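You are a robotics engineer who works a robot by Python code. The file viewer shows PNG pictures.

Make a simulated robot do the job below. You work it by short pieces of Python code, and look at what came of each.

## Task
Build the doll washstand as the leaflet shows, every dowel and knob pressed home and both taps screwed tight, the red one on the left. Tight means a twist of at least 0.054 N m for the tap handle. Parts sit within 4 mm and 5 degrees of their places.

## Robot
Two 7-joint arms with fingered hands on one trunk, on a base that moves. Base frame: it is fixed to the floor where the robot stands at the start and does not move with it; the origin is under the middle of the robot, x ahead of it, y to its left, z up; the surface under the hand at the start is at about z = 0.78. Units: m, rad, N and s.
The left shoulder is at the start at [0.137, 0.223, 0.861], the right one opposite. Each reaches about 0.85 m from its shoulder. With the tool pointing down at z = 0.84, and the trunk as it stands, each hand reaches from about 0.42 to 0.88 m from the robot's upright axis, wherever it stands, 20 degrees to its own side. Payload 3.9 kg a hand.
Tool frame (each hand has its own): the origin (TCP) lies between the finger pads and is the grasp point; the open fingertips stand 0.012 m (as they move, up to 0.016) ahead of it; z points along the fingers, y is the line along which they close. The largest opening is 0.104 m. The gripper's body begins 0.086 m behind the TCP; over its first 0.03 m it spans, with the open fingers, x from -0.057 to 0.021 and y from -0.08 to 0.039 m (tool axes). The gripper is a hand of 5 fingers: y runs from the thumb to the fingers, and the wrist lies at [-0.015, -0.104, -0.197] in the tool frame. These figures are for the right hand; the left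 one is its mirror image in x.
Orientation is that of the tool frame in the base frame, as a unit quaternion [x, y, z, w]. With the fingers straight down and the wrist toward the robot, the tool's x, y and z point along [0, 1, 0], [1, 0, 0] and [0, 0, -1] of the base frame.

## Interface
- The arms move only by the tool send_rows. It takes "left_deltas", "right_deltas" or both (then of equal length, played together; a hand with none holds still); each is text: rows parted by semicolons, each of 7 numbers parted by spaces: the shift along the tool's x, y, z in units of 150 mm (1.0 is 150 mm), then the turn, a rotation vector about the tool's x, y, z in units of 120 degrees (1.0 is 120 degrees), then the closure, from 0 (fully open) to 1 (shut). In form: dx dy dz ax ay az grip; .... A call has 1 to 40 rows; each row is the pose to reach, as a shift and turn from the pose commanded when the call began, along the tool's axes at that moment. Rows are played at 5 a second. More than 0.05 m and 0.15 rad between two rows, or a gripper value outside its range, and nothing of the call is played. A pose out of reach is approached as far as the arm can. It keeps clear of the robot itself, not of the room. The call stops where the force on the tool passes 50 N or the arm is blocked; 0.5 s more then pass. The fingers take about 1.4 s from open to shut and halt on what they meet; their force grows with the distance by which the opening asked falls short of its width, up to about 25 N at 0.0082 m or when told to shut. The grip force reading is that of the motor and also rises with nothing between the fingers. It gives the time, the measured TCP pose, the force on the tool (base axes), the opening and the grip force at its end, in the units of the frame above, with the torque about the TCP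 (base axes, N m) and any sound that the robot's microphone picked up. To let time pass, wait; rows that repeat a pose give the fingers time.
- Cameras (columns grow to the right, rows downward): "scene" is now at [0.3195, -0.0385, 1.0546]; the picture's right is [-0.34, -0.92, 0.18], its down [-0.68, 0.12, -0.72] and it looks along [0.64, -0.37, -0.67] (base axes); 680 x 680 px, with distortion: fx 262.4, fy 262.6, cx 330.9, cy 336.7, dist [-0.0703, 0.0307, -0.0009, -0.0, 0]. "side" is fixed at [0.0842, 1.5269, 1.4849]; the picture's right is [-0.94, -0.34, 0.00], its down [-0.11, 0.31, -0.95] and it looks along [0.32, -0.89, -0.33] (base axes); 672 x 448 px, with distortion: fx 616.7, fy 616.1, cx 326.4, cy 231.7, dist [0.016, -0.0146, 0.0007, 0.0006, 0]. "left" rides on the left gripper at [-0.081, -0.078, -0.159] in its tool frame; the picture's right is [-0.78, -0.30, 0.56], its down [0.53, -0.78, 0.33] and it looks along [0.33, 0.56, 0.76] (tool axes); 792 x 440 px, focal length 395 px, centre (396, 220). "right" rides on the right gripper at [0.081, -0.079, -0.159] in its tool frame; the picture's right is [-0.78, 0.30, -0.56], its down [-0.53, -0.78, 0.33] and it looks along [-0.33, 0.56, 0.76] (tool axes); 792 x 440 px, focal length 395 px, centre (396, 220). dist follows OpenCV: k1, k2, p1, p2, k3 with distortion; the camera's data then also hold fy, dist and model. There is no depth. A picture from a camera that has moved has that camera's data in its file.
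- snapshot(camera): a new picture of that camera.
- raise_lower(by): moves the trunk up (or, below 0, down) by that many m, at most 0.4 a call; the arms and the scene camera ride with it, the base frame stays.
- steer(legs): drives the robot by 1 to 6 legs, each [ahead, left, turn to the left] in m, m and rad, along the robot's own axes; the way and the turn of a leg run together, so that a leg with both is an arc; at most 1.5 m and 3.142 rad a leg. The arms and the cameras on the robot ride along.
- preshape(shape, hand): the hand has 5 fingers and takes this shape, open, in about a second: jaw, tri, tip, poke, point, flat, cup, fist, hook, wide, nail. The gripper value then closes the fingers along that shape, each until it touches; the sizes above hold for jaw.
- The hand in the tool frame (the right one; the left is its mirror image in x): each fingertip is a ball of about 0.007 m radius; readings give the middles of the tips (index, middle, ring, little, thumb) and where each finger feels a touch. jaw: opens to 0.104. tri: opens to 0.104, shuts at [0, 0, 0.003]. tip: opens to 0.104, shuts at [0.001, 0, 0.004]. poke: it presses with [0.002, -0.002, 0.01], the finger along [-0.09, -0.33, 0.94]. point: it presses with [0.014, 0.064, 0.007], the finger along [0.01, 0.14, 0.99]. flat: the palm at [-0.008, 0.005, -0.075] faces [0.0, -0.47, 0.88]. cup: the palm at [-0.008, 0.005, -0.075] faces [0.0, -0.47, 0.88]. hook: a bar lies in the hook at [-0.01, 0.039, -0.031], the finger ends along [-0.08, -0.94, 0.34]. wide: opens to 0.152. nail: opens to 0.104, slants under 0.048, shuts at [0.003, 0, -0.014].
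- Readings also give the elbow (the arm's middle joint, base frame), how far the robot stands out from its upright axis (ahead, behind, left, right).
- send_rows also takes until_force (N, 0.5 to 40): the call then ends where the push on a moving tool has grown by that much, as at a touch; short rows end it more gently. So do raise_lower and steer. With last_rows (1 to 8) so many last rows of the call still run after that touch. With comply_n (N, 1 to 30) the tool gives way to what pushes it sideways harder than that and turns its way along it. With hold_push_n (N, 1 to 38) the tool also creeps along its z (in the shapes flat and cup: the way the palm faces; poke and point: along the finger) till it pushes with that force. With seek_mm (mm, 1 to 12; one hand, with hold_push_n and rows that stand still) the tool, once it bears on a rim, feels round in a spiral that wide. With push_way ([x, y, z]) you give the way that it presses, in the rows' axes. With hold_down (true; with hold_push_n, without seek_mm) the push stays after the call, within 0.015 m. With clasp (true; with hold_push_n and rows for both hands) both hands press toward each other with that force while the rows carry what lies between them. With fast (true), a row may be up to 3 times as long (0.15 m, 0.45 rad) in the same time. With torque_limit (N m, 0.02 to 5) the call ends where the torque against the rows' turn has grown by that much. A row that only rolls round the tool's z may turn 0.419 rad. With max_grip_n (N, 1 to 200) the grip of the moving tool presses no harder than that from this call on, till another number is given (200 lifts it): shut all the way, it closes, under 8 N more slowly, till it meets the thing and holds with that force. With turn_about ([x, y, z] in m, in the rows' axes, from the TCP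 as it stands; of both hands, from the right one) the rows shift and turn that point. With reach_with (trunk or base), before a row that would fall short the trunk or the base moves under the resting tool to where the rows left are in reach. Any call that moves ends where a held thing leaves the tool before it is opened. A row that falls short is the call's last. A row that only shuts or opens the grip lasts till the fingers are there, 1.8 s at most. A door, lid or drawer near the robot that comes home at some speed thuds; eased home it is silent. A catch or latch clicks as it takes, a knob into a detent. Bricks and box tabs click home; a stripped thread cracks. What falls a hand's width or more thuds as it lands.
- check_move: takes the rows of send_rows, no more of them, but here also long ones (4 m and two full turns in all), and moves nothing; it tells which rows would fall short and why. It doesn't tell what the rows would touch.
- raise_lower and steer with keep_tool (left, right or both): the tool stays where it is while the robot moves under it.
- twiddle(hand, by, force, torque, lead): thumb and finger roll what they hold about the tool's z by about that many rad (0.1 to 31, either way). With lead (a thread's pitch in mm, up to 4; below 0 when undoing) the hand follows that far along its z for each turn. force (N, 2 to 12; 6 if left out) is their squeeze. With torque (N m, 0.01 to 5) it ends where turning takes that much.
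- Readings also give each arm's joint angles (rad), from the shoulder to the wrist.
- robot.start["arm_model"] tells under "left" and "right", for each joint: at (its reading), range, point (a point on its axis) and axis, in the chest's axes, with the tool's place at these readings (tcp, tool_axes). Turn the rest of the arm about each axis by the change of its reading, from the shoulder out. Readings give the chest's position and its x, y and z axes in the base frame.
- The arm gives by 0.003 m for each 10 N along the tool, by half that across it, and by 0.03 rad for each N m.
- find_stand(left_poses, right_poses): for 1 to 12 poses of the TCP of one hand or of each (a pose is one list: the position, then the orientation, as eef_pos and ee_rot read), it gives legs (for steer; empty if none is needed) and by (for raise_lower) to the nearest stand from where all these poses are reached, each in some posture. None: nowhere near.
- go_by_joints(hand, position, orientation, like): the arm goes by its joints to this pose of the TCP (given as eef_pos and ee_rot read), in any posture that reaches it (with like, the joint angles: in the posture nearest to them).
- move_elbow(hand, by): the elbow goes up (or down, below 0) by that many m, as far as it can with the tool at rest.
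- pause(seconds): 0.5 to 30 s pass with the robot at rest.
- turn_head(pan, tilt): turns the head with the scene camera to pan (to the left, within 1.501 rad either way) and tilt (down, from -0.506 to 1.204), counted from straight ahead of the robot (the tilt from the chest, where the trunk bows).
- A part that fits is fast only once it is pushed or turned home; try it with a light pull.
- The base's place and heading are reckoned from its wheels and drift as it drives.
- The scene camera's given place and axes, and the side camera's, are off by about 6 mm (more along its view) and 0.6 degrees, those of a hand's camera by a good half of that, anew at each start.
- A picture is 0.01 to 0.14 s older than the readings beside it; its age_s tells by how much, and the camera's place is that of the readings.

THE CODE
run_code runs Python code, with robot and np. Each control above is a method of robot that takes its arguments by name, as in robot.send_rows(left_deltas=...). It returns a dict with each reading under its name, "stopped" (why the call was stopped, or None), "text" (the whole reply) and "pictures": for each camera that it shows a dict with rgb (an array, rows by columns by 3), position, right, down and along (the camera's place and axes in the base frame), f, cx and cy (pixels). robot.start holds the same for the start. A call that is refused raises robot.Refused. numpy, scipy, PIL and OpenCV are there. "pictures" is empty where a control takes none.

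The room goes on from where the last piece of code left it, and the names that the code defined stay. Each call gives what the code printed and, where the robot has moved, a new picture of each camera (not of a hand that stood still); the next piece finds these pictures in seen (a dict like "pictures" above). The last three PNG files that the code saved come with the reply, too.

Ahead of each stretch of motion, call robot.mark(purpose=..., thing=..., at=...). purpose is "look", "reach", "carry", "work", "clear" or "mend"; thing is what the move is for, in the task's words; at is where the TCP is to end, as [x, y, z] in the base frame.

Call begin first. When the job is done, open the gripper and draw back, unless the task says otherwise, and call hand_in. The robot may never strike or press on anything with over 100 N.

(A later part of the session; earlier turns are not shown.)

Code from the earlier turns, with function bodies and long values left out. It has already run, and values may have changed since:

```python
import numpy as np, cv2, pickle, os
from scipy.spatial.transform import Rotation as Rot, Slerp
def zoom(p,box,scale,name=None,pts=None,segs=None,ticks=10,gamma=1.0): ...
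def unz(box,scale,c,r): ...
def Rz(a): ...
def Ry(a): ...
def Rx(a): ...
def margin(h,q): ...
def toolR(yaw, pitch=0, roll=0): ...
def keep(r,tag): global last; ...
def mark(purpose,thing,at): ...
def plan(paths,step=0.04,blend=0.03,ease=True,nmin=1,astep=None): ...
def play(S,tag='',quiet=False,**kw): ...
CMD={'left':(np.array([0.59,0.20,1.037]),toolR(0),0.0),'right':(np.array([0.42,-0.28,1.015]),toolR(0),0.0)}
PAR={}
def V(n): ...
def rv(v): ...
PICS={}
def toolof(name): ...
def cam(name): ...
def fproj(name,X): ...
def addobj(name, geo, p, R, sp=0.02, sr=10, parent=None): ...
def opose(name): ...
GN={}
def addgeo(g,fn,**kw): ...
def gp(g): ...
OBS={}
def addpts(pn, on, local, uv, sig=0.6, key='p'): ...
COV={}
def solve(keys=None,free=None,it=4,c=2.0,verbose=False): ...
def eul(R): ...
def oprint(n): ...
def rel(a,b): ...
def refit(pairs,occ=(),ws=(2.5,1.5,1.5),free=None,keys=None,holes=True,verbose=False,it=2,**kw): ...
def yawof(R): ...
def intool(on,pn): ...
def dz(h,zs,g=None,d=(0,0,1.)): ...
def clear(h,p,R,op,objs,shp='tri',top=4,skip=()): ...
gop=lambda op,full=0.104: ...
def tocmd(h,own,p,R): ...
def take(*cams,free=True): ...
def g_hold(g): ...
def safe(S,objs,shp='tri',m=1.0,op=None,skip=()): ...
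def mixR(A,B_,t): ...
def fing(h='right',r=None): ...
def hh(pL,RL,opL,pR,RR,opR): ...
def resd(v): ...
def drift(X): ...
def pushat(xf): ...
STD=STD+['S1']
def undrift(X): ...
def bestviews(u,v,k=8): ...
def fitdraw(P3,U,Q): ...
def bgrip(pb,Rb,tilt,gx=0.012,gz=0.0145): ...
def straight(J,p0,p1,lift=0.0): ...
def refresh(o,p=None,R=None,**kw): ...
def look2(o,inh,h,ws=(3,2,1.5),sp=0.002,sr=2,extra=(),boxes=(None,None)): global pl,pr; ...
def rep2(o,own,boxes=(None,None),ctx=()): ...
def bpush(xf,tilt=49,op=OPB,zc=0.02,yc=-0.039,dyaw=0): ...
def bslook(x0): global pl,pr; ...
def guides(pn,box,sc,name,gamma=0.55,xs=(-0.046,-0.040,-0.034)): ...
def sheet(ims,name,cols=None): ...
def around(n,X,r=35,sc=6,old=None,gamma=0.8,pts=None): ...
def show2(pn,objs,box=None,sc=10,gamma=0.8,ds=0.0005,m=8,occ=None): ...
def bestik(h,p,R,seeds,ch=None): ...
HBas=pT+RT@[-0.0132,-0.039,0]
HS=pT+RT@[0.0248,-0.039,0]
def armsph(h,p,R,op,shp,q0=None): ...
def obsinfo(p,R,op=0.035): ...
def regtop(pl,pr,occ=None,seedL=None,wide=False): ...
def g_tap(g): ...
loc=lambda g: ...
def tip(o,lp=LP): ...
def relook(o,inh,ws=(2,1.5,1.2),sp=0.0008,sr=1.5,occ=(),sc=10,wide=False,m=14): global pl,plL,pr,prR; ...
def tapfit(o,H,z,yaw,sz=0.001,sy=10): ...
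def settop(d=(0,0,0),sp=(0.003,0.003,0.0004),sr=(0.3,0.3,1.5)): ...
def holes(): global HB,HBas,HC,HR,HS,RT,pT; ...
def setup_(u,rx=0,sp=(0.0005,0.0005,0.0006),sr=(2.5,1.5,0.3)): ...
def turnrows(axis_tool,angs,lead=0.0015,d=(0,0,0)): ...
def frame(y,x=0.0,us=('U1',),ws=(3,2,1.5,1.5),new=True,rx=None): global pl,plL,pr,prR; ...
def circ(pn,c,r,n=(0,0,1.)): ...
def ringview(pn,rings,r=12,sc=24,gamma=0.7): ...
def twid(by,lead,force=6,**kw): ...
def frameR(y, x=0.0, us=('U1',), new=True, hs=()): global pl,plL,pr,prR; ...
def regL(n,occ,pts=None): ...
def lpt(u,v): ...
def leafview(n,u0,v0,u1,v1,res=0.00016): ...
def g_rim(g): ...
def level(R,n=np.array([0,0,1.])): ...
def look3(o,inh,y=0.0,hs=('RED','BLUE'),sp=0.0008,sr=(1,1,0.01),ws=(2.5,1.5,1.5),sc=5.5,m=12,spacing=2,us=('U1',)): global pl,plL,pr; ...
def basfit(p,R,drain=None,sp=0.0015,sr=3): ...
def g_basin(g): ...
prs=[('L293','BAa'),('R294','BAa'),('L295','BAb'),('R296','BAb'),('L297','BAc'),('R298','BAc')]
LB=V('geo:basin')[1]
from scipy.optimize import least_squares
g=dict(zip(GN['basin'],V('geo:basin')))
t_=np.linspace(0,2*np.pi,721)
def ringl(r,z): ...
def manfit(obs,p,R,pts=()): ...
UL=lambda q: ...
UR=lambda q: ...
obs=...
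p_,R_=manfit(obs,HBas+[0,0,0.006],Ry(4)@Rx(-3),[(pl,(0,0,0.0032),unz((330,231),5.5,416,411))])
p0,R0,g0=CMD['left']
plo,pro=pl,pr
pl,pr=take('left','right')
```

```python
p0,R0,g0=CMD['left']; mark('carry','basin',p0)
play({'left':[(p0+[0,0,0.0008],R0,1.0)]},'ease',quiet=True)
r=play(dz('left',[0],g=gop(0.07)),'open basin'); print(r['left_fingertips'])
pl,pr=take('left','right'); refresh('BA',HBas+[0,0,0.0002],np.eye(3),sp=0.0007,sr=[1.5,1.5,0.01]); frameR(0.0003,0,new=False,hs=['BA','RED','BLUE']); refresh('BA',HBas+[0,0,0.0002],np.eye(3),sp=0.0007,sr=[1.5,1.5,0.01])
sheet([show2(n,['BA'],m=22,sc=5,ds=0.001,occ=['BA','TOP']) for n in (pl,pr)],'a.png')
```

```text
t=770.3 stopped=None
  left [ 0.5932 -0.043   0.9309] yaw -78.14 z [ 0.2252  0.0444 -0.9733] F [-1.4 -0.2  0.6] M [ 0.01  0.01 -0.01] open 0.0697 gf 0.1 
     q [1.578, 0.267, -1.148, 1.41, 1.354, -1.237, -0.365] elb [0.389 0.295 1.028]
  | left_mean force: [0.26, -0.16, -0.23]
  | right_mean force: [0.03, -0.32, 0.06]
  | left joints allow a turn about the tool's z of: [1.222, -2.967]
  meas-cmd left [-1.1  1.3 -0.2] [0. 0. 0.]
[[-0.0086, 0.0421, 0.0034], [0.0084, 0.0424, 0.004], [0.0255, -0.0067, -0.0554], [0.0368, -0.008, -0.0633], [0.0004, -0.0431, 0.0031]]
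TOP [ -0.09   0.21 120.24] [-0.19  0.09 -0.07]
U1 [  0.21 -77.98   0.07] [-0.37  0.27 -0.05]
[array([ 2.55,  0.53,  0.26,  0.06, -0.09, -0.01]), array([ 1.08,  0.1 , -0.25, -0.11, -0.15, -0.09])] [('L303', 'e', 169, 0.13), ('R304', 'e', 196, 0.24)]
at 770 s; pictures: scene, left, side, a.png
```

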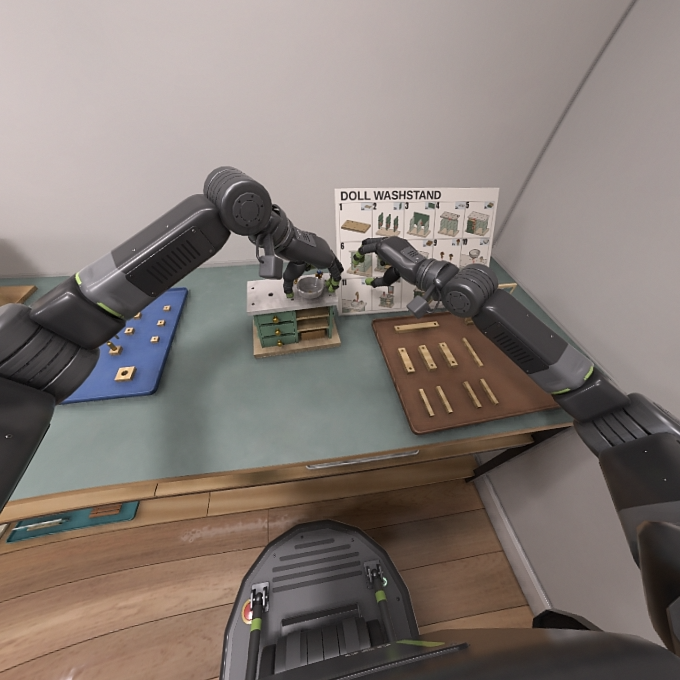

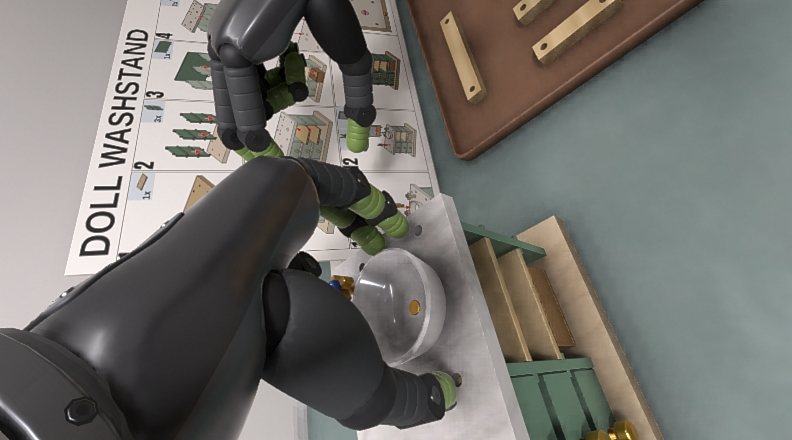

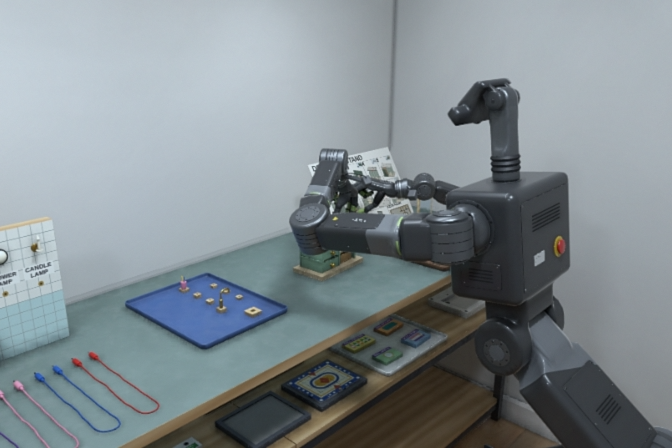

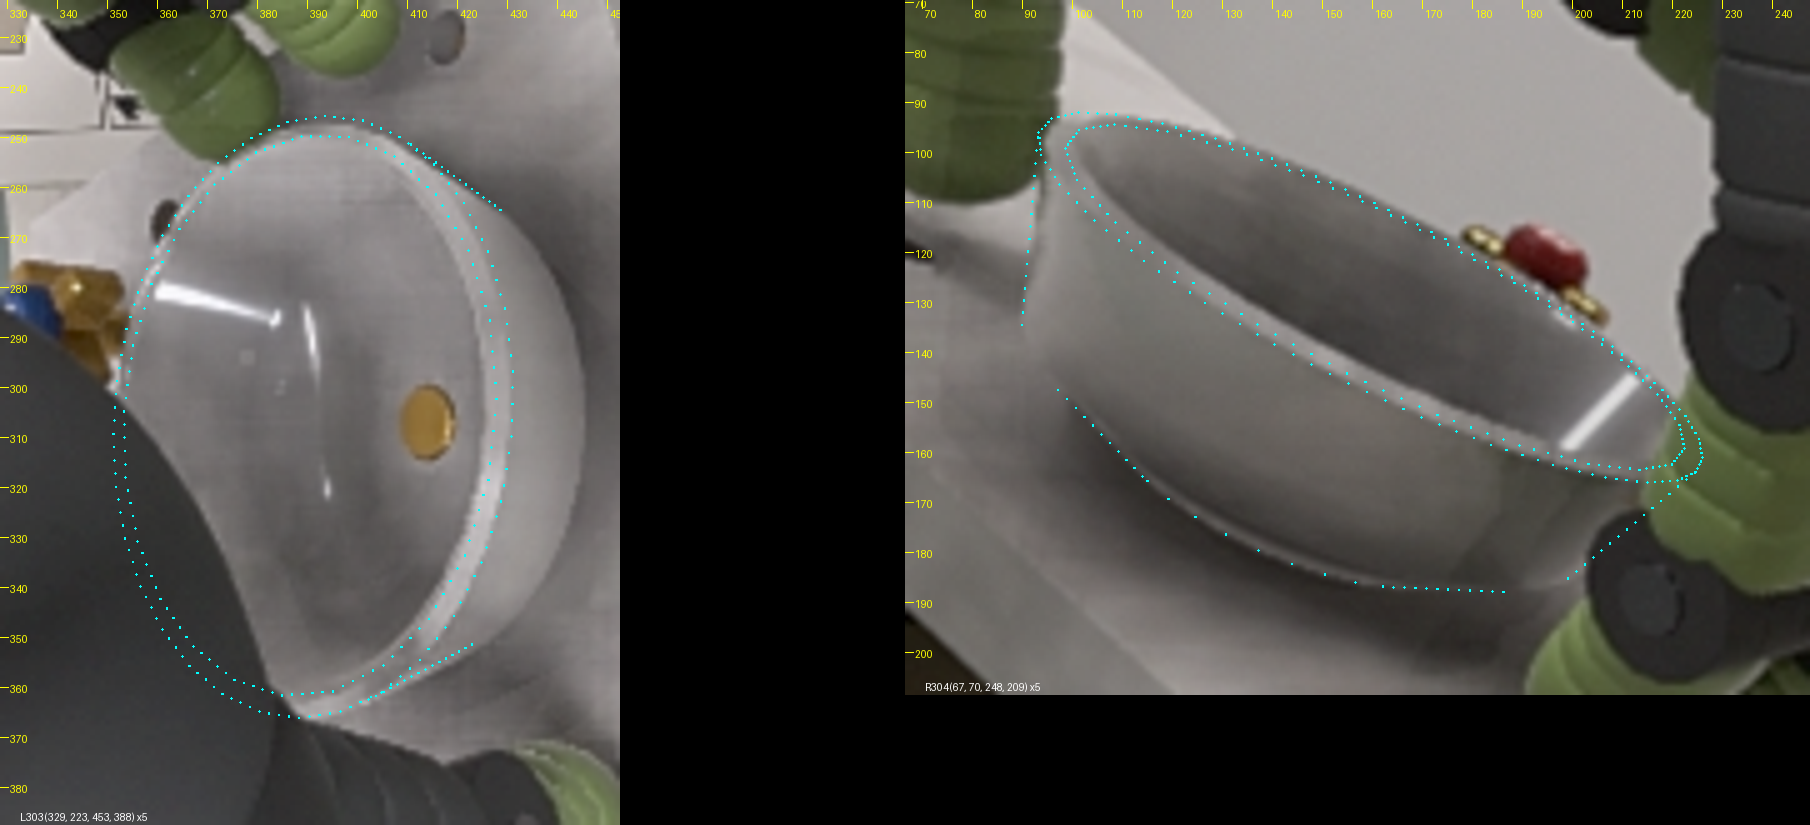

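```python
refit([(n,'BA') for n in (pl,pr)],occ=['BA','TOP'],ws=(2,1.5,1.2),free=['obj:BA'],spacing=2,verbose=True); oprint('BA'); print('base-hole',(opose('BA')[0]-HBas)*1000,opose('BA')[1][:,2])
p_,R_=rel('BA','TOP'); addobj('BASIN','basin',p_,R_,parent='TOP')
Xs=np.array([0.6035,0.411,0.818])
sheet([around('L271',Xs,55,4.5),around('L272',Xs,55,4.5),around('R240',Xs,30,8.2),around('C244',Xs,25,9.9),leafview('L276',0.02,0.68,0.23,0.98,0.00018),leafview('R243',0.02,0.68,0.23,0.98,0.00018)],'a.png',3)
```

```text
('L303', 'BA', 'e') 148 med 0.42 px, >1px: 13
('R304', 'BA', 'e') 76 med 0.21 px, >1px: 3
BA [600.7 -41.7 913.9] rpy [-0.38  0.71 -0.  ] sd [0.1  0.09 0.05] [0.18 0.18 0.01]
base-hole [ 0.3392 -0.037  -0.0445] [0.0124 0.0066 0.9999]
at 770 s; pictures: a.png
```

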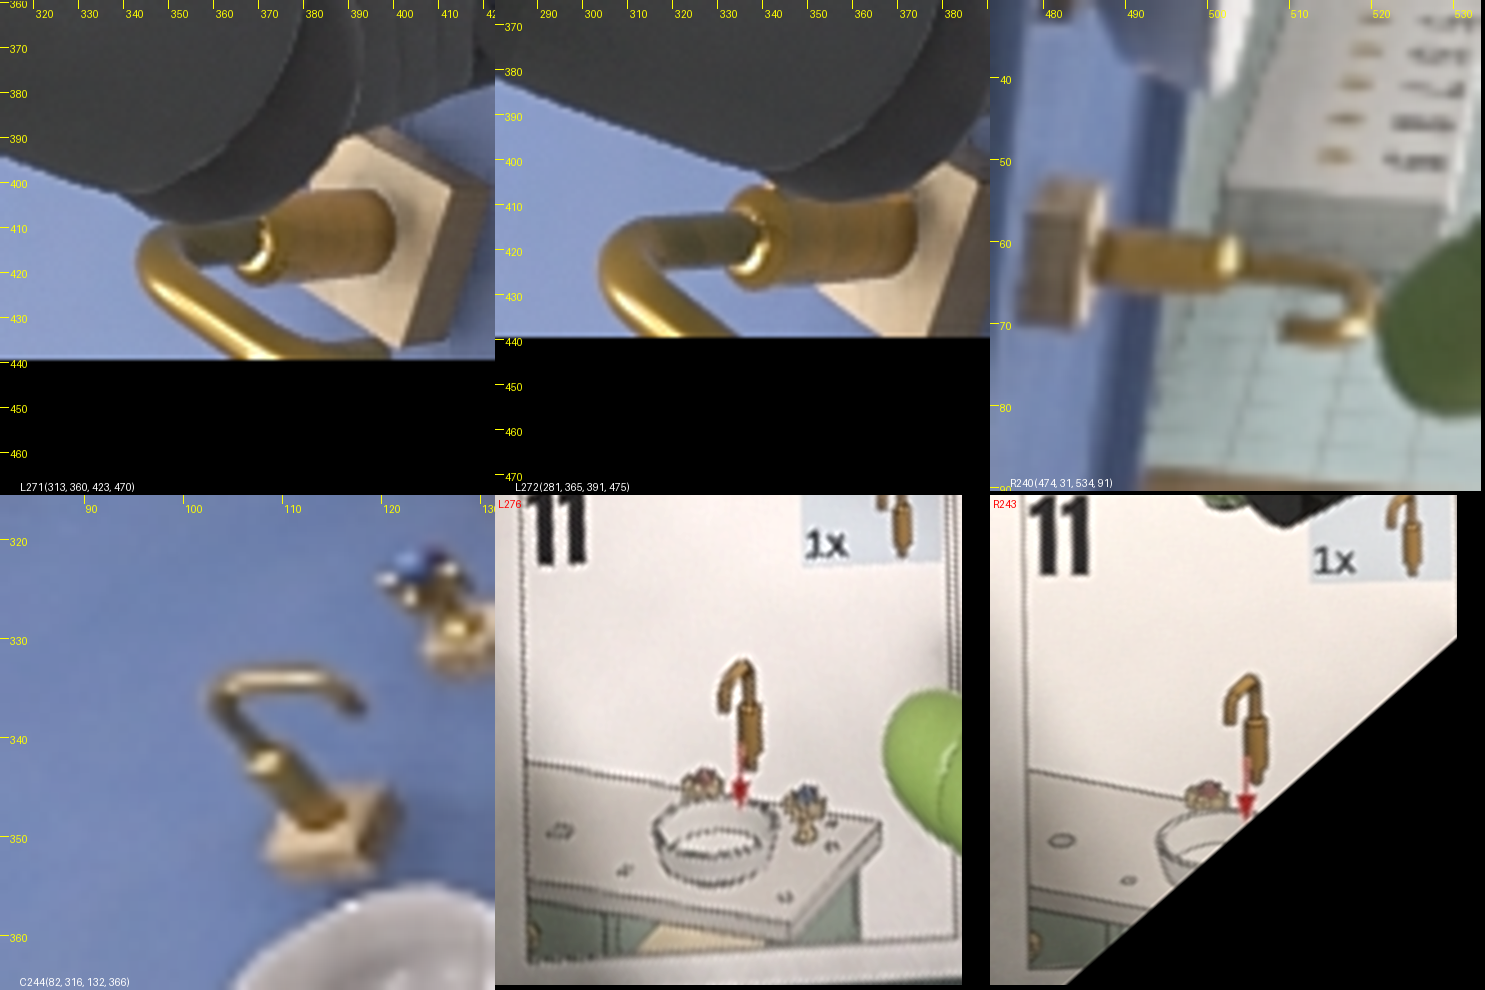

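```python
def g_sp(g):
    r,H,L=g['r'],g['H'],g['L']
    return dict(lathe=[[(g['rp']-0.0004,-g['lp']),(g['rp'],-g['lp']+0.0005),(g['rp'],0),(g['rb'],0),(g['rb'],g['hb']-0.001),(g['rb']-0.001,g['hb'])]],noring=(1,2,4,5),
                cyls=[((0,0,g['hb']),(0,0,H-0.002),r),((-0.002,0,H),(-L+0.002,0,H),r),((-L,0,H-0.002),(-L,0,g['zn']),r)],rings=[((-L,0,g['zn']),(0,0,1),r)])
addgeo('sp',g_sp,rp=(2.25,0.2),lp=(7,1),rb=(5,0.5),hb=(24,1.5),r=(2.8,0.4),H=(47,2),L=(25,1.5),zn=(36,2))
addgeo('shold',g_hold,a=(20,2),h=(9.7,1))
addobj('HS_','shold',[0.6045,0.4125,0.7916],np.eye(3),sp=[0.003,0.003,0.0004],sr=[0.1,0.1,3]); addobj('SP','sp',[0,0,0],Rz(90),sp=[0.0004,0.0004,0.0001],sr=[1.5,1.5,4],parent='HS_')
sheet([show2(n,['HS_','SP'],sc=7) for n in ('L271','L272')],'a.png')
qL=np.array(last['left_joint angles'])
for p,y in ((np.array([0.6045,0.403,0.842]),0),(HS+[-0.009,0,0.051],-87),(HS+[-0.009,0,0.075],-87)):
    R=toolR(y); q,e,pts=bestik('left',p,R,[qL]); print(y,round(e,4),round(margin('left',q).min(),2),np.round(q,2),clear('left',p,R,0.03,['RED','BLUE','TOP','BASIN','cup','leaf'],'tri'),hh(p,R,0.03,*CMD['right'][:2],0.035))
```

```text
0 0.0 0.9 [ 1.27  1.12 -1.04  1.57  1.12 -1.1   0.44] [(131.8, 'cup', 'i3'), (233.0, 'TOP', 'cam'), (326.9, 'BASIN', 'cam'), (332.4, 'RED', 'cam')] (np.float64(460.5), 'cam', 'i2')
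-87 0.0 0.45 [ 1.73  0.05 -1.11  0.74  1.71 -1.45 -0.83] [(16.2, 'BLUE', 'm1'), (18.0, 'BASIN', 'i1'), (18.1, 'RED', 'thumb'), (39.7, 'TOP', 'i1')] (np.float64(64.1), 'm3', 'i3')
-87 0.0 0.43 [ 1.78  0.03 -1.1   0.69  1.72 -1.48 -0.83] [(40.2, 'BLUE', 'm1'), (41.3, 'RED', 'thumb'), (42.0, 'BASIN', 'i1'), (63.7, 'TOP', 'i1')] (np.float64(71.2), 'm2', 'i3')
at 770 s; pictures: a.png
```

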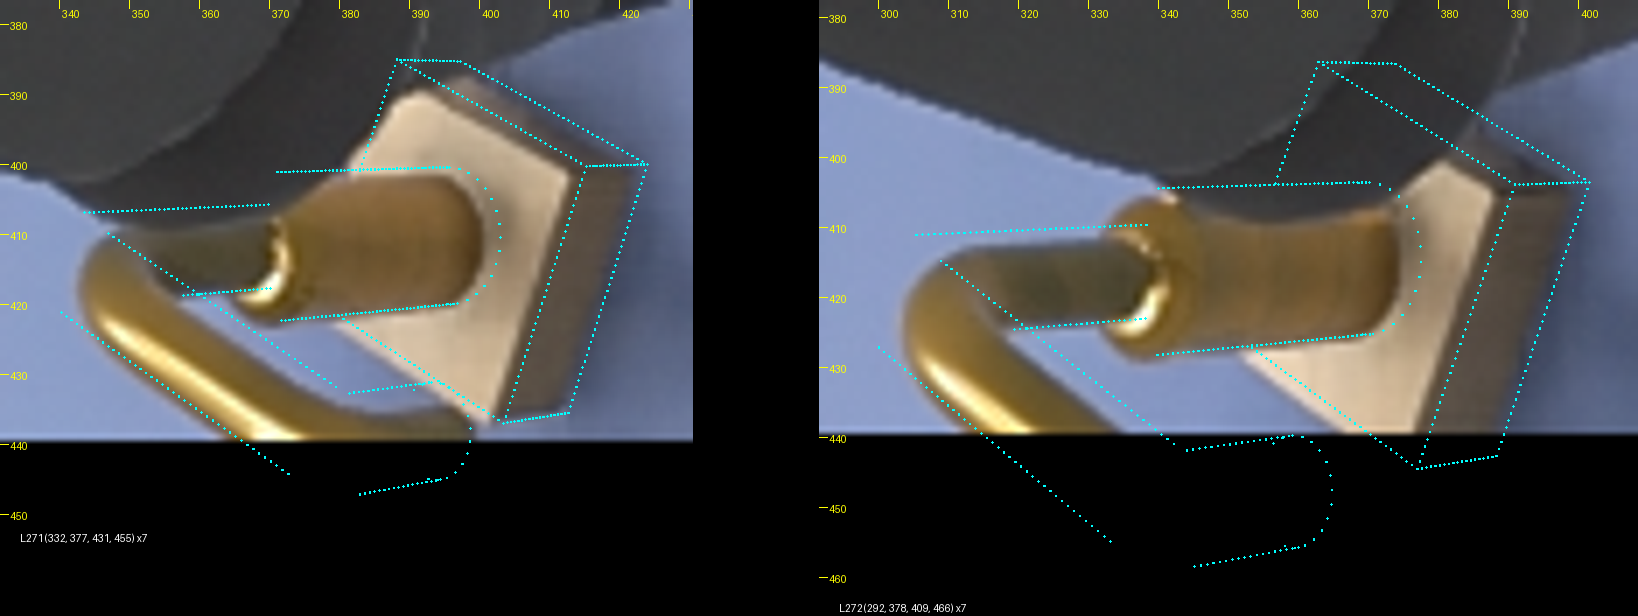

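```python
p0,R0,g0=CMD['left']; Rg=toolR(0); pa=np.array([0.6025,0.404,0.868])
W_=[(p0+[0,0,0.024],R0,g0),(p0+[-0.003,0.03,0.045],mixR(R0,Rg,0.15),g0),(np.array([0.595,0.25,0.945]),mixR(R0,Rg,0.75),gop(0.04)),(pa+[0,-0.008,0.025],Rg,gop(0.03)),(pa,Rg,gop(0.03))]
S=plan({'left':W_},step=0.045,blend=0.02)
ok=safe(S,STD+['RED','BLUE','BASIN','SP','cup'],'tri',m=3)
if ok:
    mark('reach','spout',pa); r=play(S,'to spout')
    pl=take('left'); sheet([show2(pl,['HS_','SP'],m=20,sc=8)],'a.png')
```

```text
left clear [(6.3, 'BASIN', 'thumb', 0), (9.2, 'BASIN', 'thumb', 1), (10.4, 'BASIN', 'i1', 2)]
left 15 rows; sim err 0.0002 margin 0.65 elbow zmin 1.02 q end [ 1.34  1.13 -1.04  1.59  1.15 -1.15  0.43] elb [0.22 0.52 1.02]
every row is in reach
t=774.3 stopped=None
  left [0.6037 0.4045 0.8679] yaw -0.16 z [ 0.  0. -1.] F [-1.2  0.1  0.4] M [-0.02  0.    0.  ] open 0.0295 gf 0.1 
     q [1.335, 1.134, -1.035, 1.59, 1.154, -1.155, 0.429] elb [0.216 0.517 1.014]
  | left joints allow a turn about the tool's z of: [1.745, -2.618]
  meas-cmd left [ 1.2  0.5 -0.1] [ 0.    0.   -0.16]
at 774 s; pictures: scene, left, side, a.png
```

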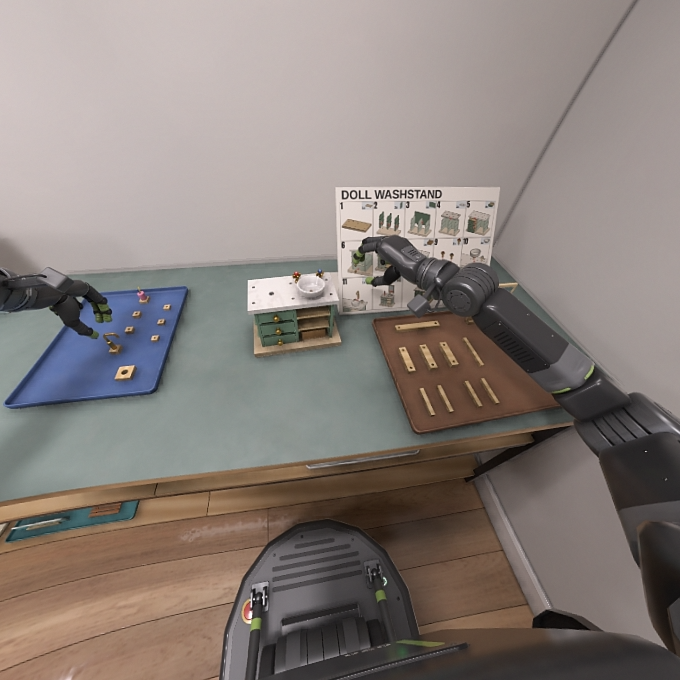

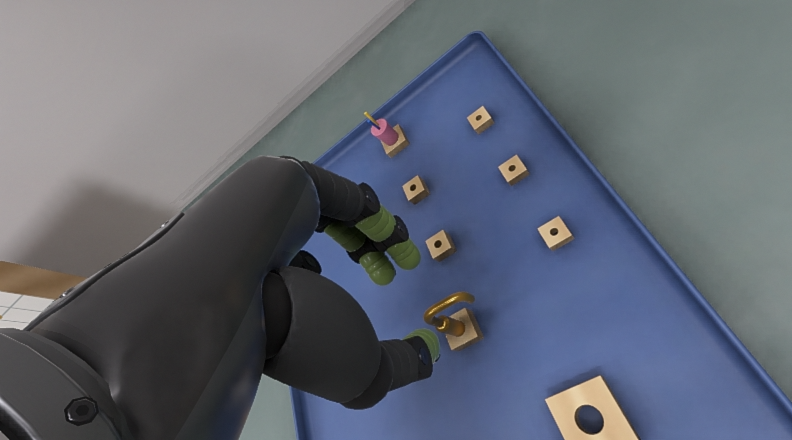

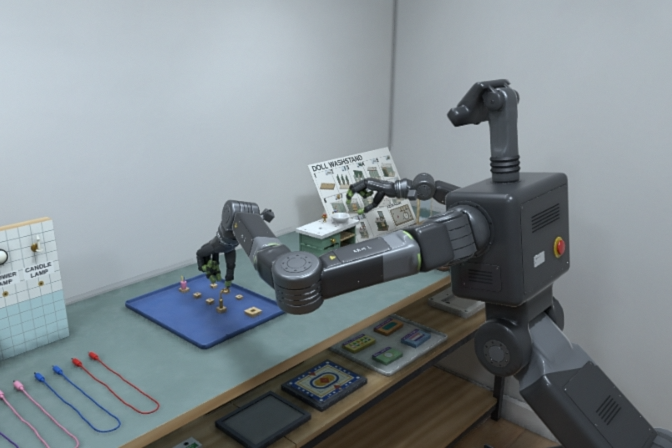

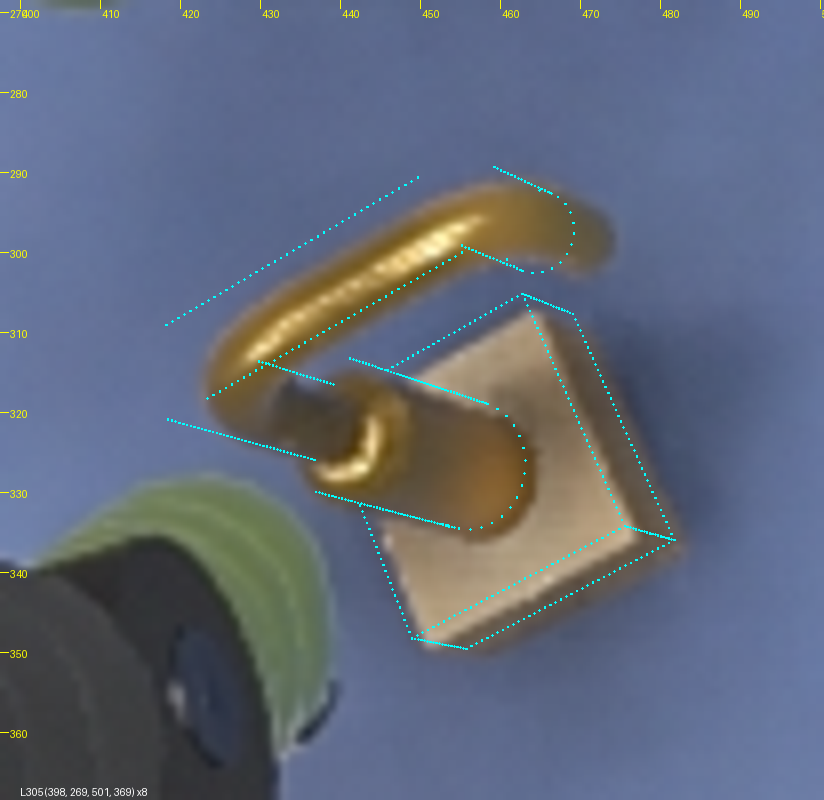

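```python
def spline_(g):
    H,L,b=g['H'],g['L'],g['b']; a=np.linspace(0,np.pi/2,4)
    return np.array([(0,0,g['hb'])]+[(-b+b*np.cos(t),0,H-b+b*np.sin(t)) for t in a]+[(-L+b-b*np.sin(t),0,H-b+b*np.cos(t)) for t in a]+[(-L,0,g['zn'])])
def g_sp(g):
    P=spline_(g)
    return dict(lathe=[[(g['rp']-0.0004,-g['lp']),(g['rp'],-g['lp']+0.0005),(g['rp'],0),(g['rb'],0),(g['rb'],g['hb']-0.001),(g['rb']-0.001,g['hb'])]],noring=(1,2,4,5),
                cyls=[(a,b,g['r']) for a,b in zip(P,P[1:])],rings=[((-g['L'],0,g['zn']),(0,0,1),g['r'])])
addgeo('sp',g_sp,rp=(2.25,0.2),lp=(7,1),rb=(4.8,0.5),hb=(24,1.5),r=(2.6,0.3),H=(45,2),L=(25,1.5),zn=(33,2),b=(6,1.5))
cs=lambda g:[(g['a']/2,-g['a']/2,0),(-g['a']/2,-g['a']/2,0),(-g['a']/2,g['a']/2,0)]
addpts('L305','HS_',cs,[unz((398,269),8,*q) for q in ((536,311),(637,540),(424,651))],0.4)
addpts('L271','HS_',lambda g:[(g['a']/2,-g['a']/2,0),(-g['a']/2,-g['a']/2,0),(g['a']/2,g['a']/2,0)],[unz((332,377),7,*q) for q in ((571,176),(490,424),(406,82))],0.5)
addpts('L272','HS_',lambda g:[(g['a']/2,-g['a']/2,0)],[unz((292,378),7,1496-819,195)],0.5)
SPP=('L271','L272','L305'); fr=['obj:HS_','geo:shold','pic:L305']
solve([(n,'HS_','p') for n in SPP],fr,verbose=True)
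refit([(n,'HS_') for n in SPP]+[('L305','HB'),('L305','HR'),('L271','HR'),('L272','HR')],occ=['HS_','SP'],ws=(2,1.5),free=fr+['obj:HR'],spacing=2); oprint('HS_'); print(gp('shold'),V('pic:L305'))
refit([(n,'SP') for n in SPP],occ=['HS_'],ws=(3,2,1.5,1.5),free=['obj:SP','geo:sp'],spacing=1.5,verbose=True); oprint('SP'); print(gp('sp'),np.round(COV['geo:sp']*1000,2))
sheet([show2(n,['HS_','SP'],sc=7) for n in SPP],'a.png')
```

```text
('L271', 'HS_', 'p') 6 med 0.25 px, >1px: 2
('L272', 'HS_', 'p') 2 med 0.27 px, >1px: 0
('L305', 'HS_', 'p') 6 med 0.24 px, >1px: 0
HS_ [603.7 413.3 792.1] rpy [-0.   -0.   -0.12] sd [0.09 0.16 0.23] [0.1  0.1  0.32]
{'a': 19.6, 'h': 11.17} [ 0.0004  0.0012  0.0011  0.0001 -0.0015  0.0021]
('L271', 'SP', 'e') 22 med 0.14 px, >1px: 0
('L272', 'SP', 'e') 2 med 0.36 px, >1px: 0
('L305', 'SP', 'e') 120 med 0.34 px, >1px: 14
('L271', 'SP', 'e') 22 med 0.14 px, >1px: 0
('L272', 'SP', 'e') 1 med 0.46 px, >1px: 0
('L305', 'SP', 'e') 120 med 0.30 px, >1px: 16
SP [603.8 413.3 792.1] rpy [-0.7  -1.45 91.23] sd [0.1  0.13 0.1 ] [0.43 0.24 0.46]
{'rp': 2.25, 'lp': 7.0, 'rb': 4.98, 'hb': 24.0, 'r': 1.86, 'H': 45.18, 'L': 25.92, 'zn': 33.72, 'b': 7.29} [0.2  1.   0.07 1.5  0.04 0.22 0.29 0.54 0.56]
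at 774 s; pictures: none, as the robot has not moved
```

```python
sheet([show2(n,['HS_','SP'],sc=7) for n in SPP],'a.png',2)
```

```text
at 774 s; pictures: a.png
```

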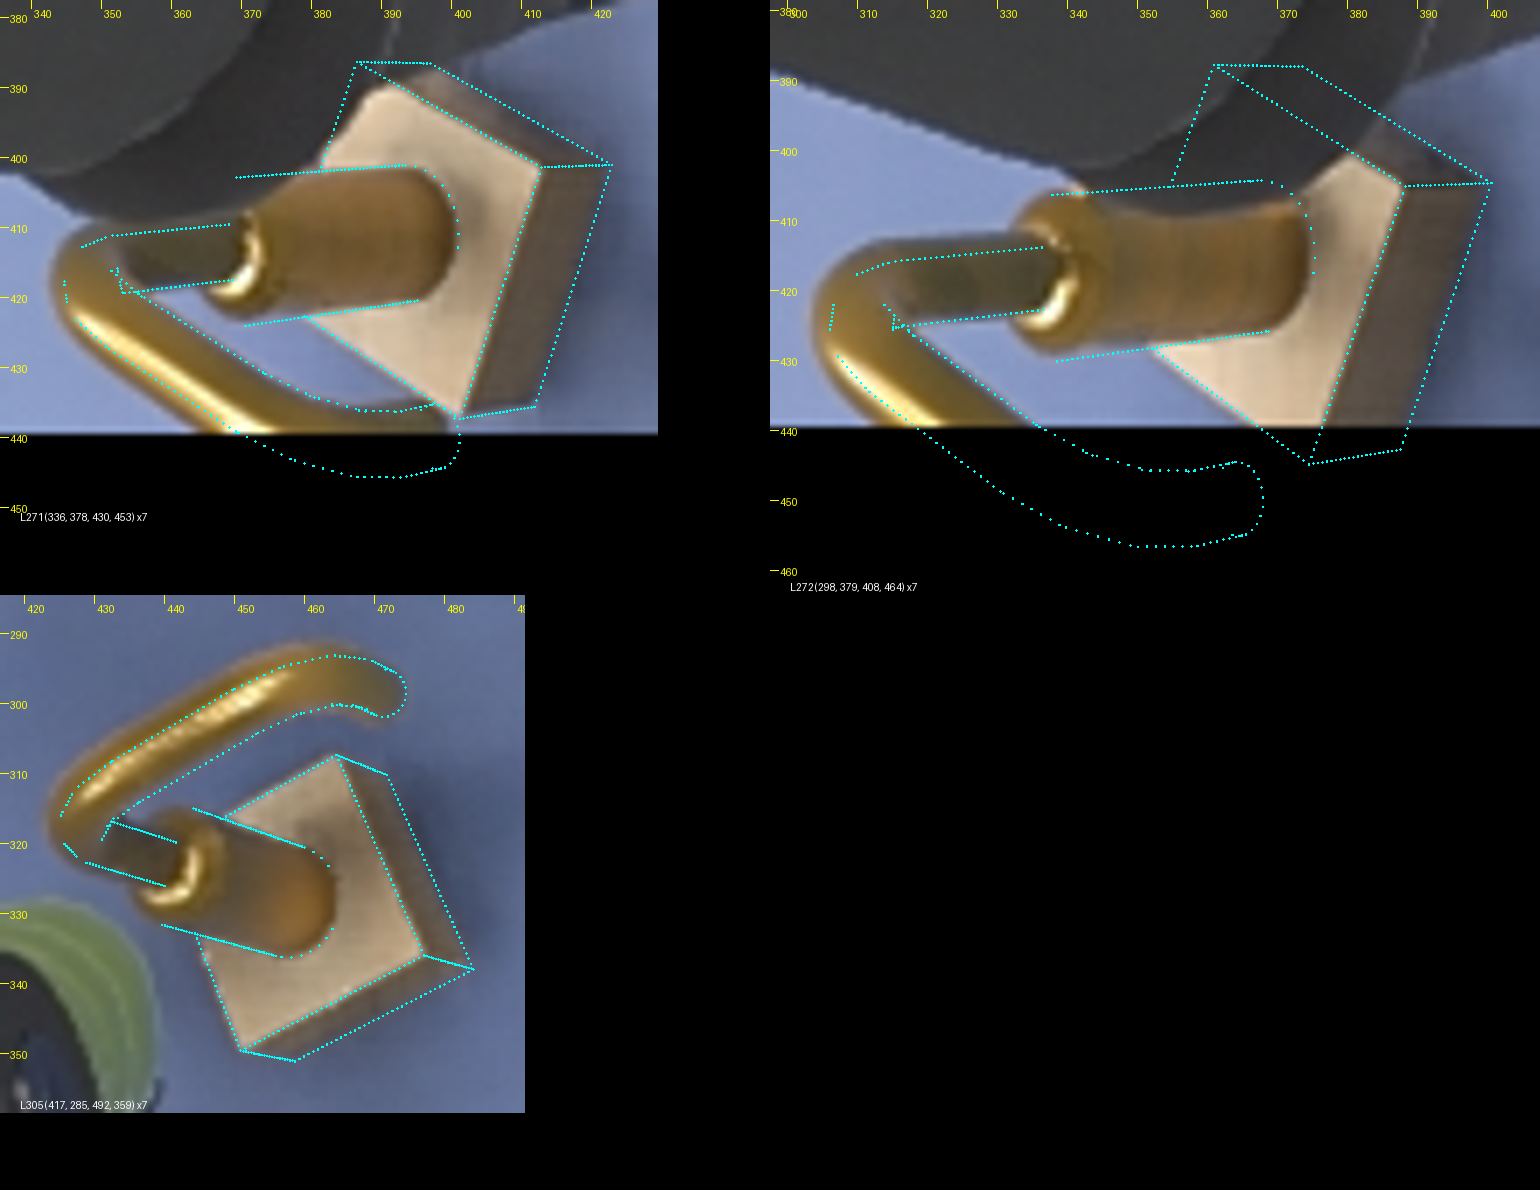

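```python
class chroma:
    def __init__(s,names,mode='tray',nohand=()): s.n=names; s.mode=mode; s.nh=nohand
    def __enter__(s):
        s.sv={n:dict(PICS[n]) for n in s.n}
        for n in s.n:
            d=PICS[n]; f=d['f32']; 
            if s.mode=='tray': c=np.clip((f[...,2]-f[...,0]),-5,45)*3
            else: c=np.clip((f[...,0]-f[...,2])/(f.sum(2)+30)*600,25,70)*3
            d['f32']=np.repeat(c[...,None],3,2).astype(np.float32)
            if n in s.nh:
                d.pop('hands',None); rgb=cv2.GaussianBlur(d['rgb'],(0,0),1).astype(int); m=((rgb.max(2)-rgb.min(2)<9)&(rgb.max(2)<90)).astype(np.uint8)
                m=cv2.morphologyEx(m,cv2.MORPH_OPEN,np.ones((9,9),np.uint8)); d['mask']=cv2.dilate(m,np.ones((9,9),np.uint8))>0
    def __exit__(s,*a):
        for n in s.n: PICS[n].clear(); PICS[n].update(s.sv[n])
addgeo('sp',g_sp,rp=(2.25,0.2),lp=(7,1),rb=(4.8,0.3),hb=(24,0.5),r=(2.6,0.1),H=(45.5,2),L=(25.5,1.5),zn=(33.5,2),b=(6.5,1.5))
for k in [k for k in OBS if k[1]=='SP']: OBS.pop(k)
addobj('SP','sp',[0,0,0],Rz(90),sp=[0.0003,0.0003,0.0001],sr=[0.7,0.7,3],parent='HS_')
with chroma(SPP,nohand=('L271','L272')):
    refit([(n,'SP') for n in SPP],occ=['HS_'],ws=(2.5,2,1.5,1.5),free=['obj:SP','geo:sp'],spacing=1.5,thr=15,verbose=True)
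oprint('SP'); print(gp('sp'),np.round(COV['geo:sp']*1000,2))
sheet([show2(n,['HS_','SP'],sc=7) for n in SPP],'a.png',2)
```

```text
('L271', 'SP', 'e') 87 med 0.17 px, >1px: 6
('L272', 'SP', 'e') 80 med 0.17 px, >1px: 4
('L305', 'SP', 'e') 123 med 0.19 px, >1px: 5
('L271', 'SP', 'e') 84 med 0.13 px, >1px: 1
('L272', 'SP', 'e') 78 med 0.17 px, >1px: 0
('L305', 'SP', 'e') 125 med 0.14 px, >1px: 2
SP [603.6 413.3 792.2] rpy [ 0.32 -0.8  89.44] sd [0.05 0.08 0.09] [0.22 0.12 0.26]
{'rp': 2.25, 'lp': 7.0, 'rb': 4.96, 'hb': 24.0, 'r': 2.51, 'H': 46.92, 'L': 26.54, 'zn': 35.8, 'b': 8.88} [0.2  1.   0.04 0.5  0.02 0.15 0.17 0.45 0.32]
at 774 s; pictures: a.png
```

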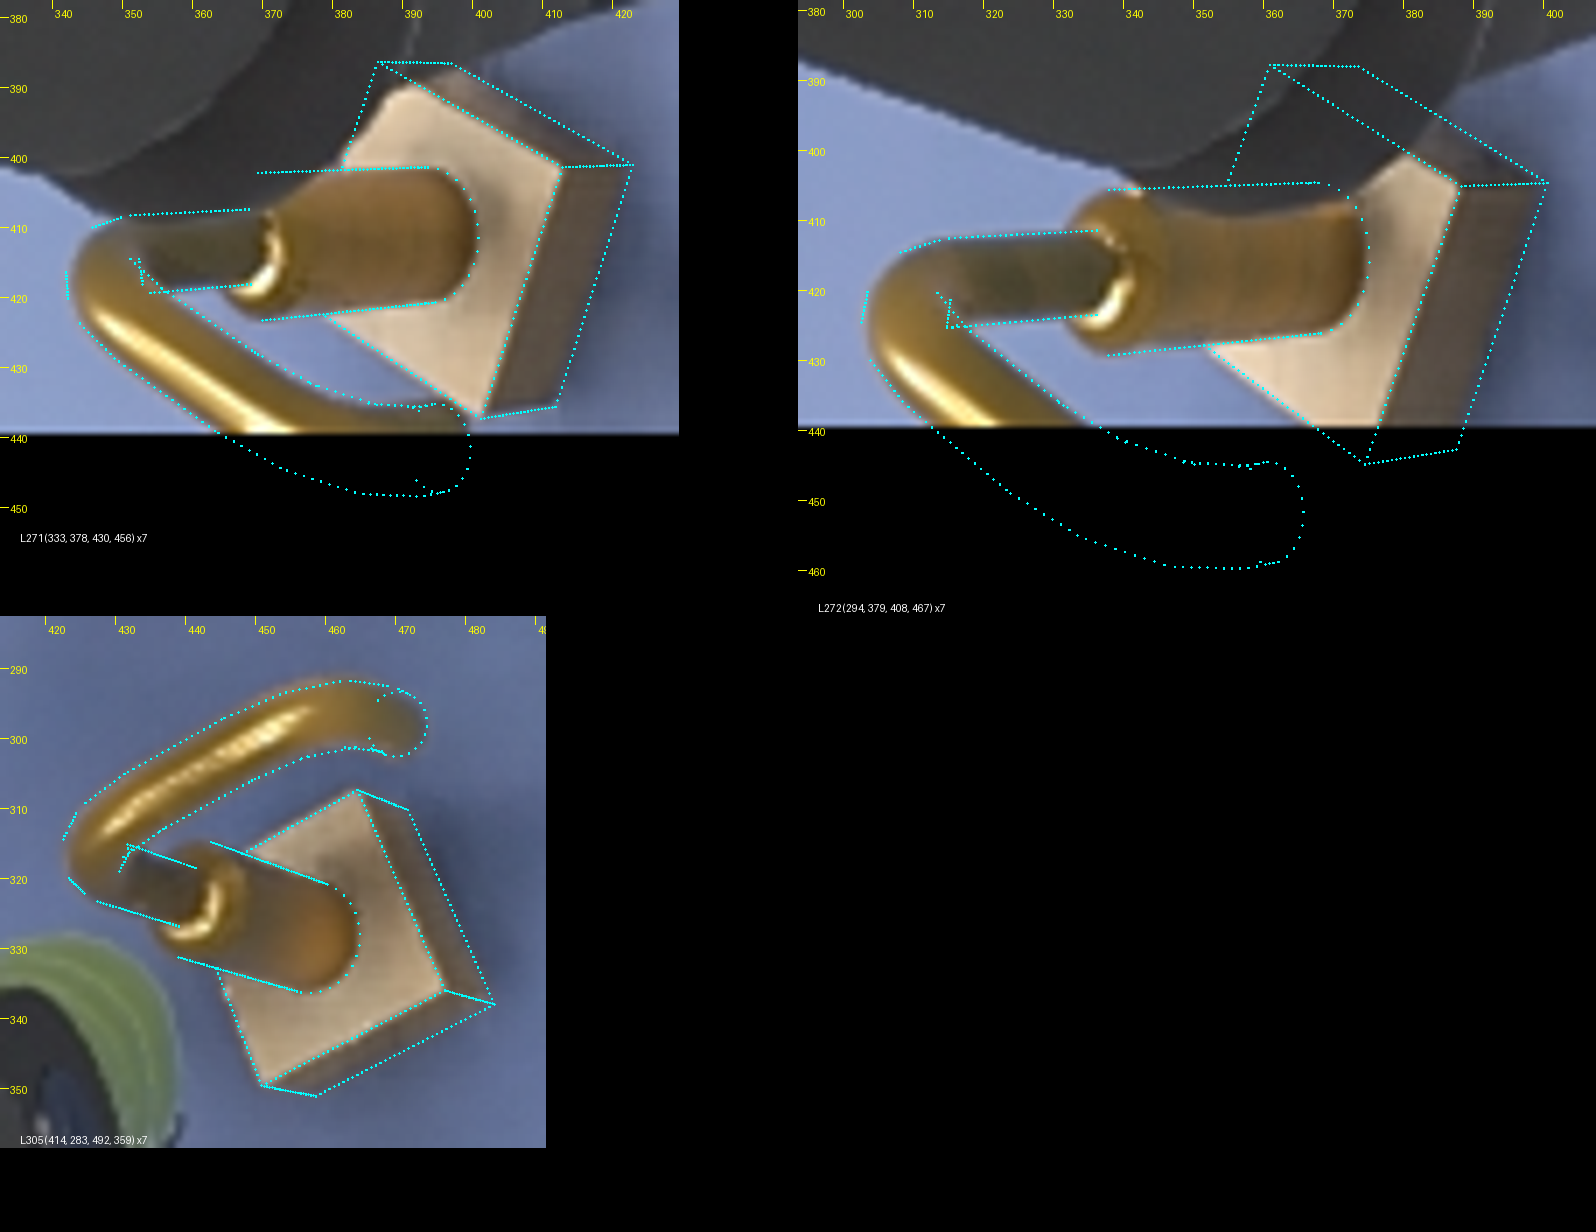

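```python
PAR['geo:sp']['m']=V('geo:sp').copy(); HSP=V('geo:sp')[5]
ps_,Rs_=opose('SP'); parm=ps_+Rs_@np.array([-0.0125,0,HSP]); Rg=toolR(yawof(Rs_)-90); PA=np.array([0.0,-0.0005,0.0035])
pg=parm-Rg@PA; pc,Rc=tocmd('left',pl,pg,Rg); print(pg,pc,yawof(Rs_))
S=plan({'left':[(pc+[0,0,0.013],Rc,gop(0.022)),(pc,Rc,gop(0.018))]},step=0.01,blend=0.008)
mark('reach','spout',pg); r=play(S,'down to spout',max_grip_n=10); print(r['left_fingertips'])
pv=V('pic:'+pl).copy(); pl=take('left'); PAR['pic:'+pl]['v'][:]=pv; PAR['pic:'+pl]['m'][:]=pv; PAR['pic:'+pl]['s'][2]=0.0005
refit([(pl,'HS_'),(pl,'HB'),(pl,'HR')],occ=['HS_','SP'],ws=(3,2,1.5),free=['pic:'+pl],spacing=2)
with chroma([pl]): refit([(pl,'SP')],occ=['HS_'],ws=(2,1.5),free=['pic:'+pl],keys=[(pl,o,'e') for o in ('SP','HS_','HB','HR')],spacing=1.5,thr=15,verbose=True)
tp,tR=toolof(pl); print('arm in tool',tR.T@(parm-tp)*1000,V('pic:'+pl),eul(tR.T@Rs_))
sheet([show2(pl,['HS_','SP'],m=25,sc=7)],'a.png')
```

```text
[0.6043 0.4001 0.8424] [0.6027 0.3983 0.8417] 89.43855325473028
t=775.6 stopped=None
  left [0.6042 0.3997 0.8398] yaw -0.57 z [ 0.0005 -0.0028 -1.    ] F [-0.3 -0.9 -0.3] M [-0.01 -0.02  0.  ] open 0.0175 gf 0.1 
     q [1.283, 1.127, -1.047, 1.597, 1.124, -1.1, 0.449] elb [0.215 0.518 1.004]
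  | left joints allow a turn about the tool's z of: [1.745, -2.618]
  meas-cmd left [ 1.5  1.3 -1.9] [-0.22 -0.15  0.04]
[[-0.0098, 0.016, 0.0034], [0.0087, 0.0158, 0.0045], [0.0246, -0.0075, -0.0566], [0.036, -0.0074, -0.0624], [0.0009, -0.0152, 0.0021]]
('L306', 'SP', 'e') 80 med 0.32 px, >1px: 4
('L306', 'HS_', 'e') 65 med 0.20 px, >1px: 3
('L306', 'HB', 'e') 44 med 0.12 px, >1px: 0
('L306', 'HR', 'e') 65 med 0.12 px, >1px: 1
arm in tool [0.5009 0.0089 2.551 ] [ 0.      0.0006  0.0008 -0.0005 -0.0012  0.0024] [-179.63    0.95    0.15]
at 776 s; pictures: scene, left, side, a.png
```

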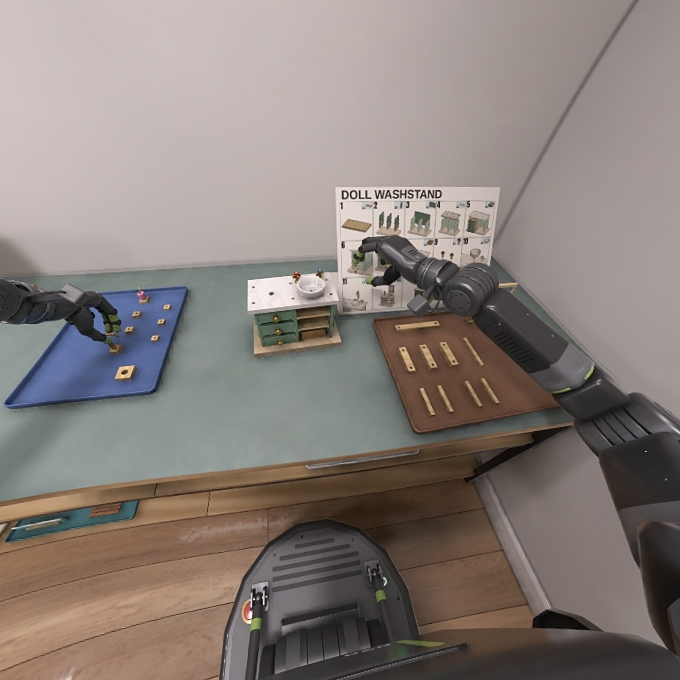

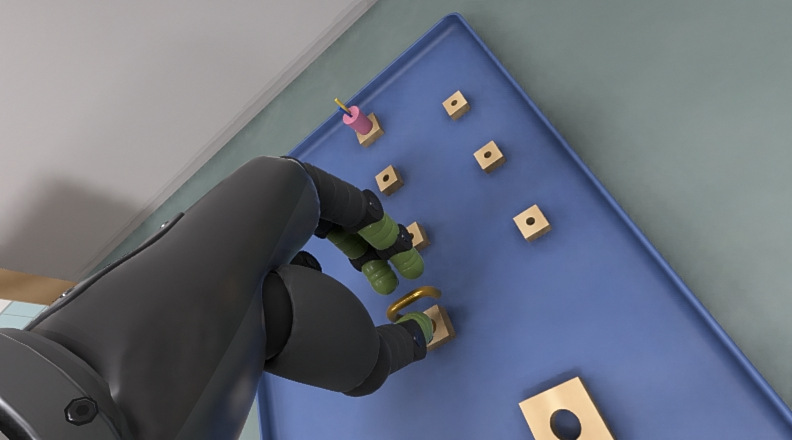

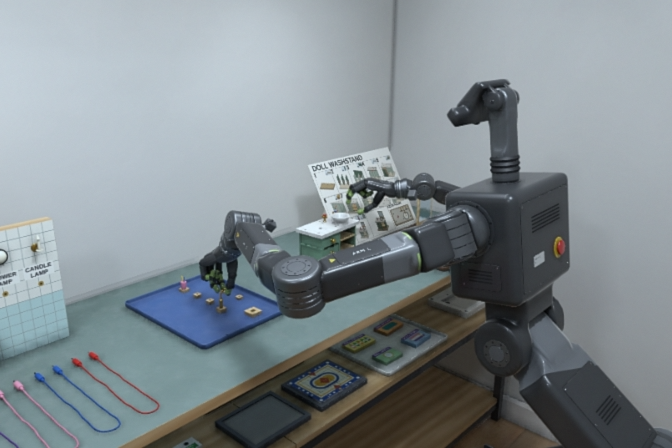

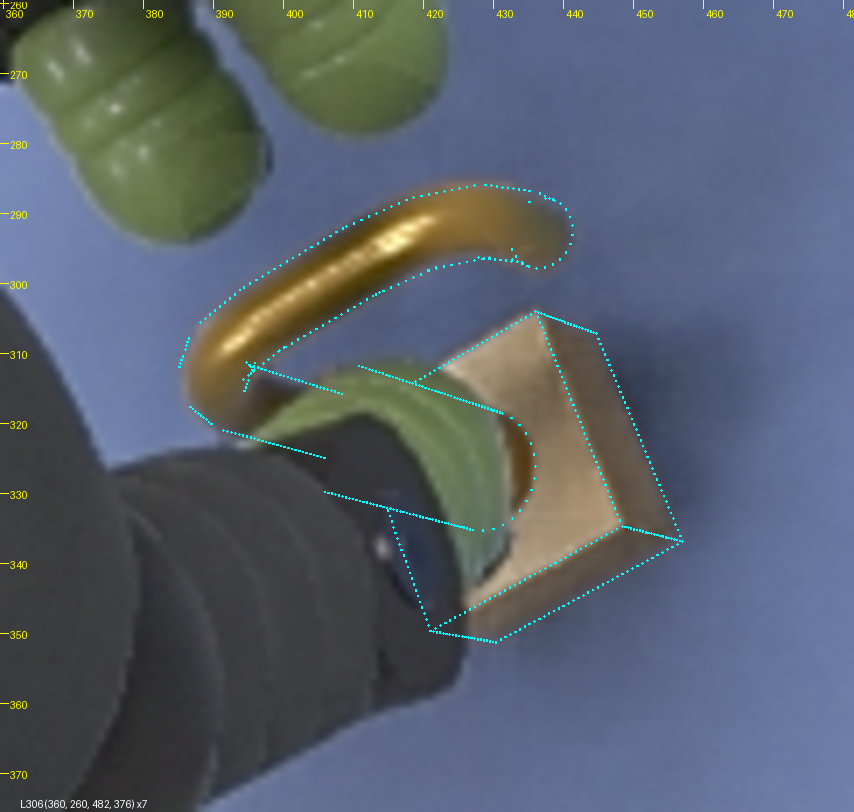

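```python
r=play(dz('left',[0],g=1.0),'close spout',max_grip_n=10); fing('left')
pv=V('pic:'+pl).copy(); pl=take('left'); PAR['pic:'+pl]['v'][:]=pv
sheet([show2(pl,['HS_','SP'],m=25,sc=7)],'a.png')
```

```text
t=776.7 stopped=None
  left [0.6043 0.3998 0.8401] yaw -0.57 z [-0.0011 -0.0016 -1.    ] F [ 0.9 -0.5  0. ] M [ 0.01 -0.02  0.  ] open 0.0 gf 9.9 
     q [1.283, 1.127, -1.047, 1.597, 1.124, -1.1, 0.447] elb [0.215 0.518 1.004]
  | left_mean force: [-0.05, 0.05, 0.05]
  | left_touch: [[-0.0093, 0.0015, 0.0009], [0.009, 0.0035, 0.0036], -, -, [0.0003, -0.0035, 0.0003]]
  | right_mean force: [0.02, -0.19, 0.0]
  | left joints allow a turn about the tool's z of: [1.745, -2.618]
  meas-cmd left [ 1.6  1.5 -1.6] [-0.16 -0.05  0.04]
   i [610.2 392.2 836.7] tool [-7.6  6.   3.4] touch-mid W [-4.5 -1.7  2.5]
   m [612.2 407.5 836.8] tool [7.7 7.8 3.3] touch-mid W [-4.3  1.3 -0.3]
   t [597.2 399.7 837.7] tool [-0.2 -7.1  2.4] touch-mid W [3.6 0.5 2.1]
at 777 s; pictures: scene, left, side, a.png
```

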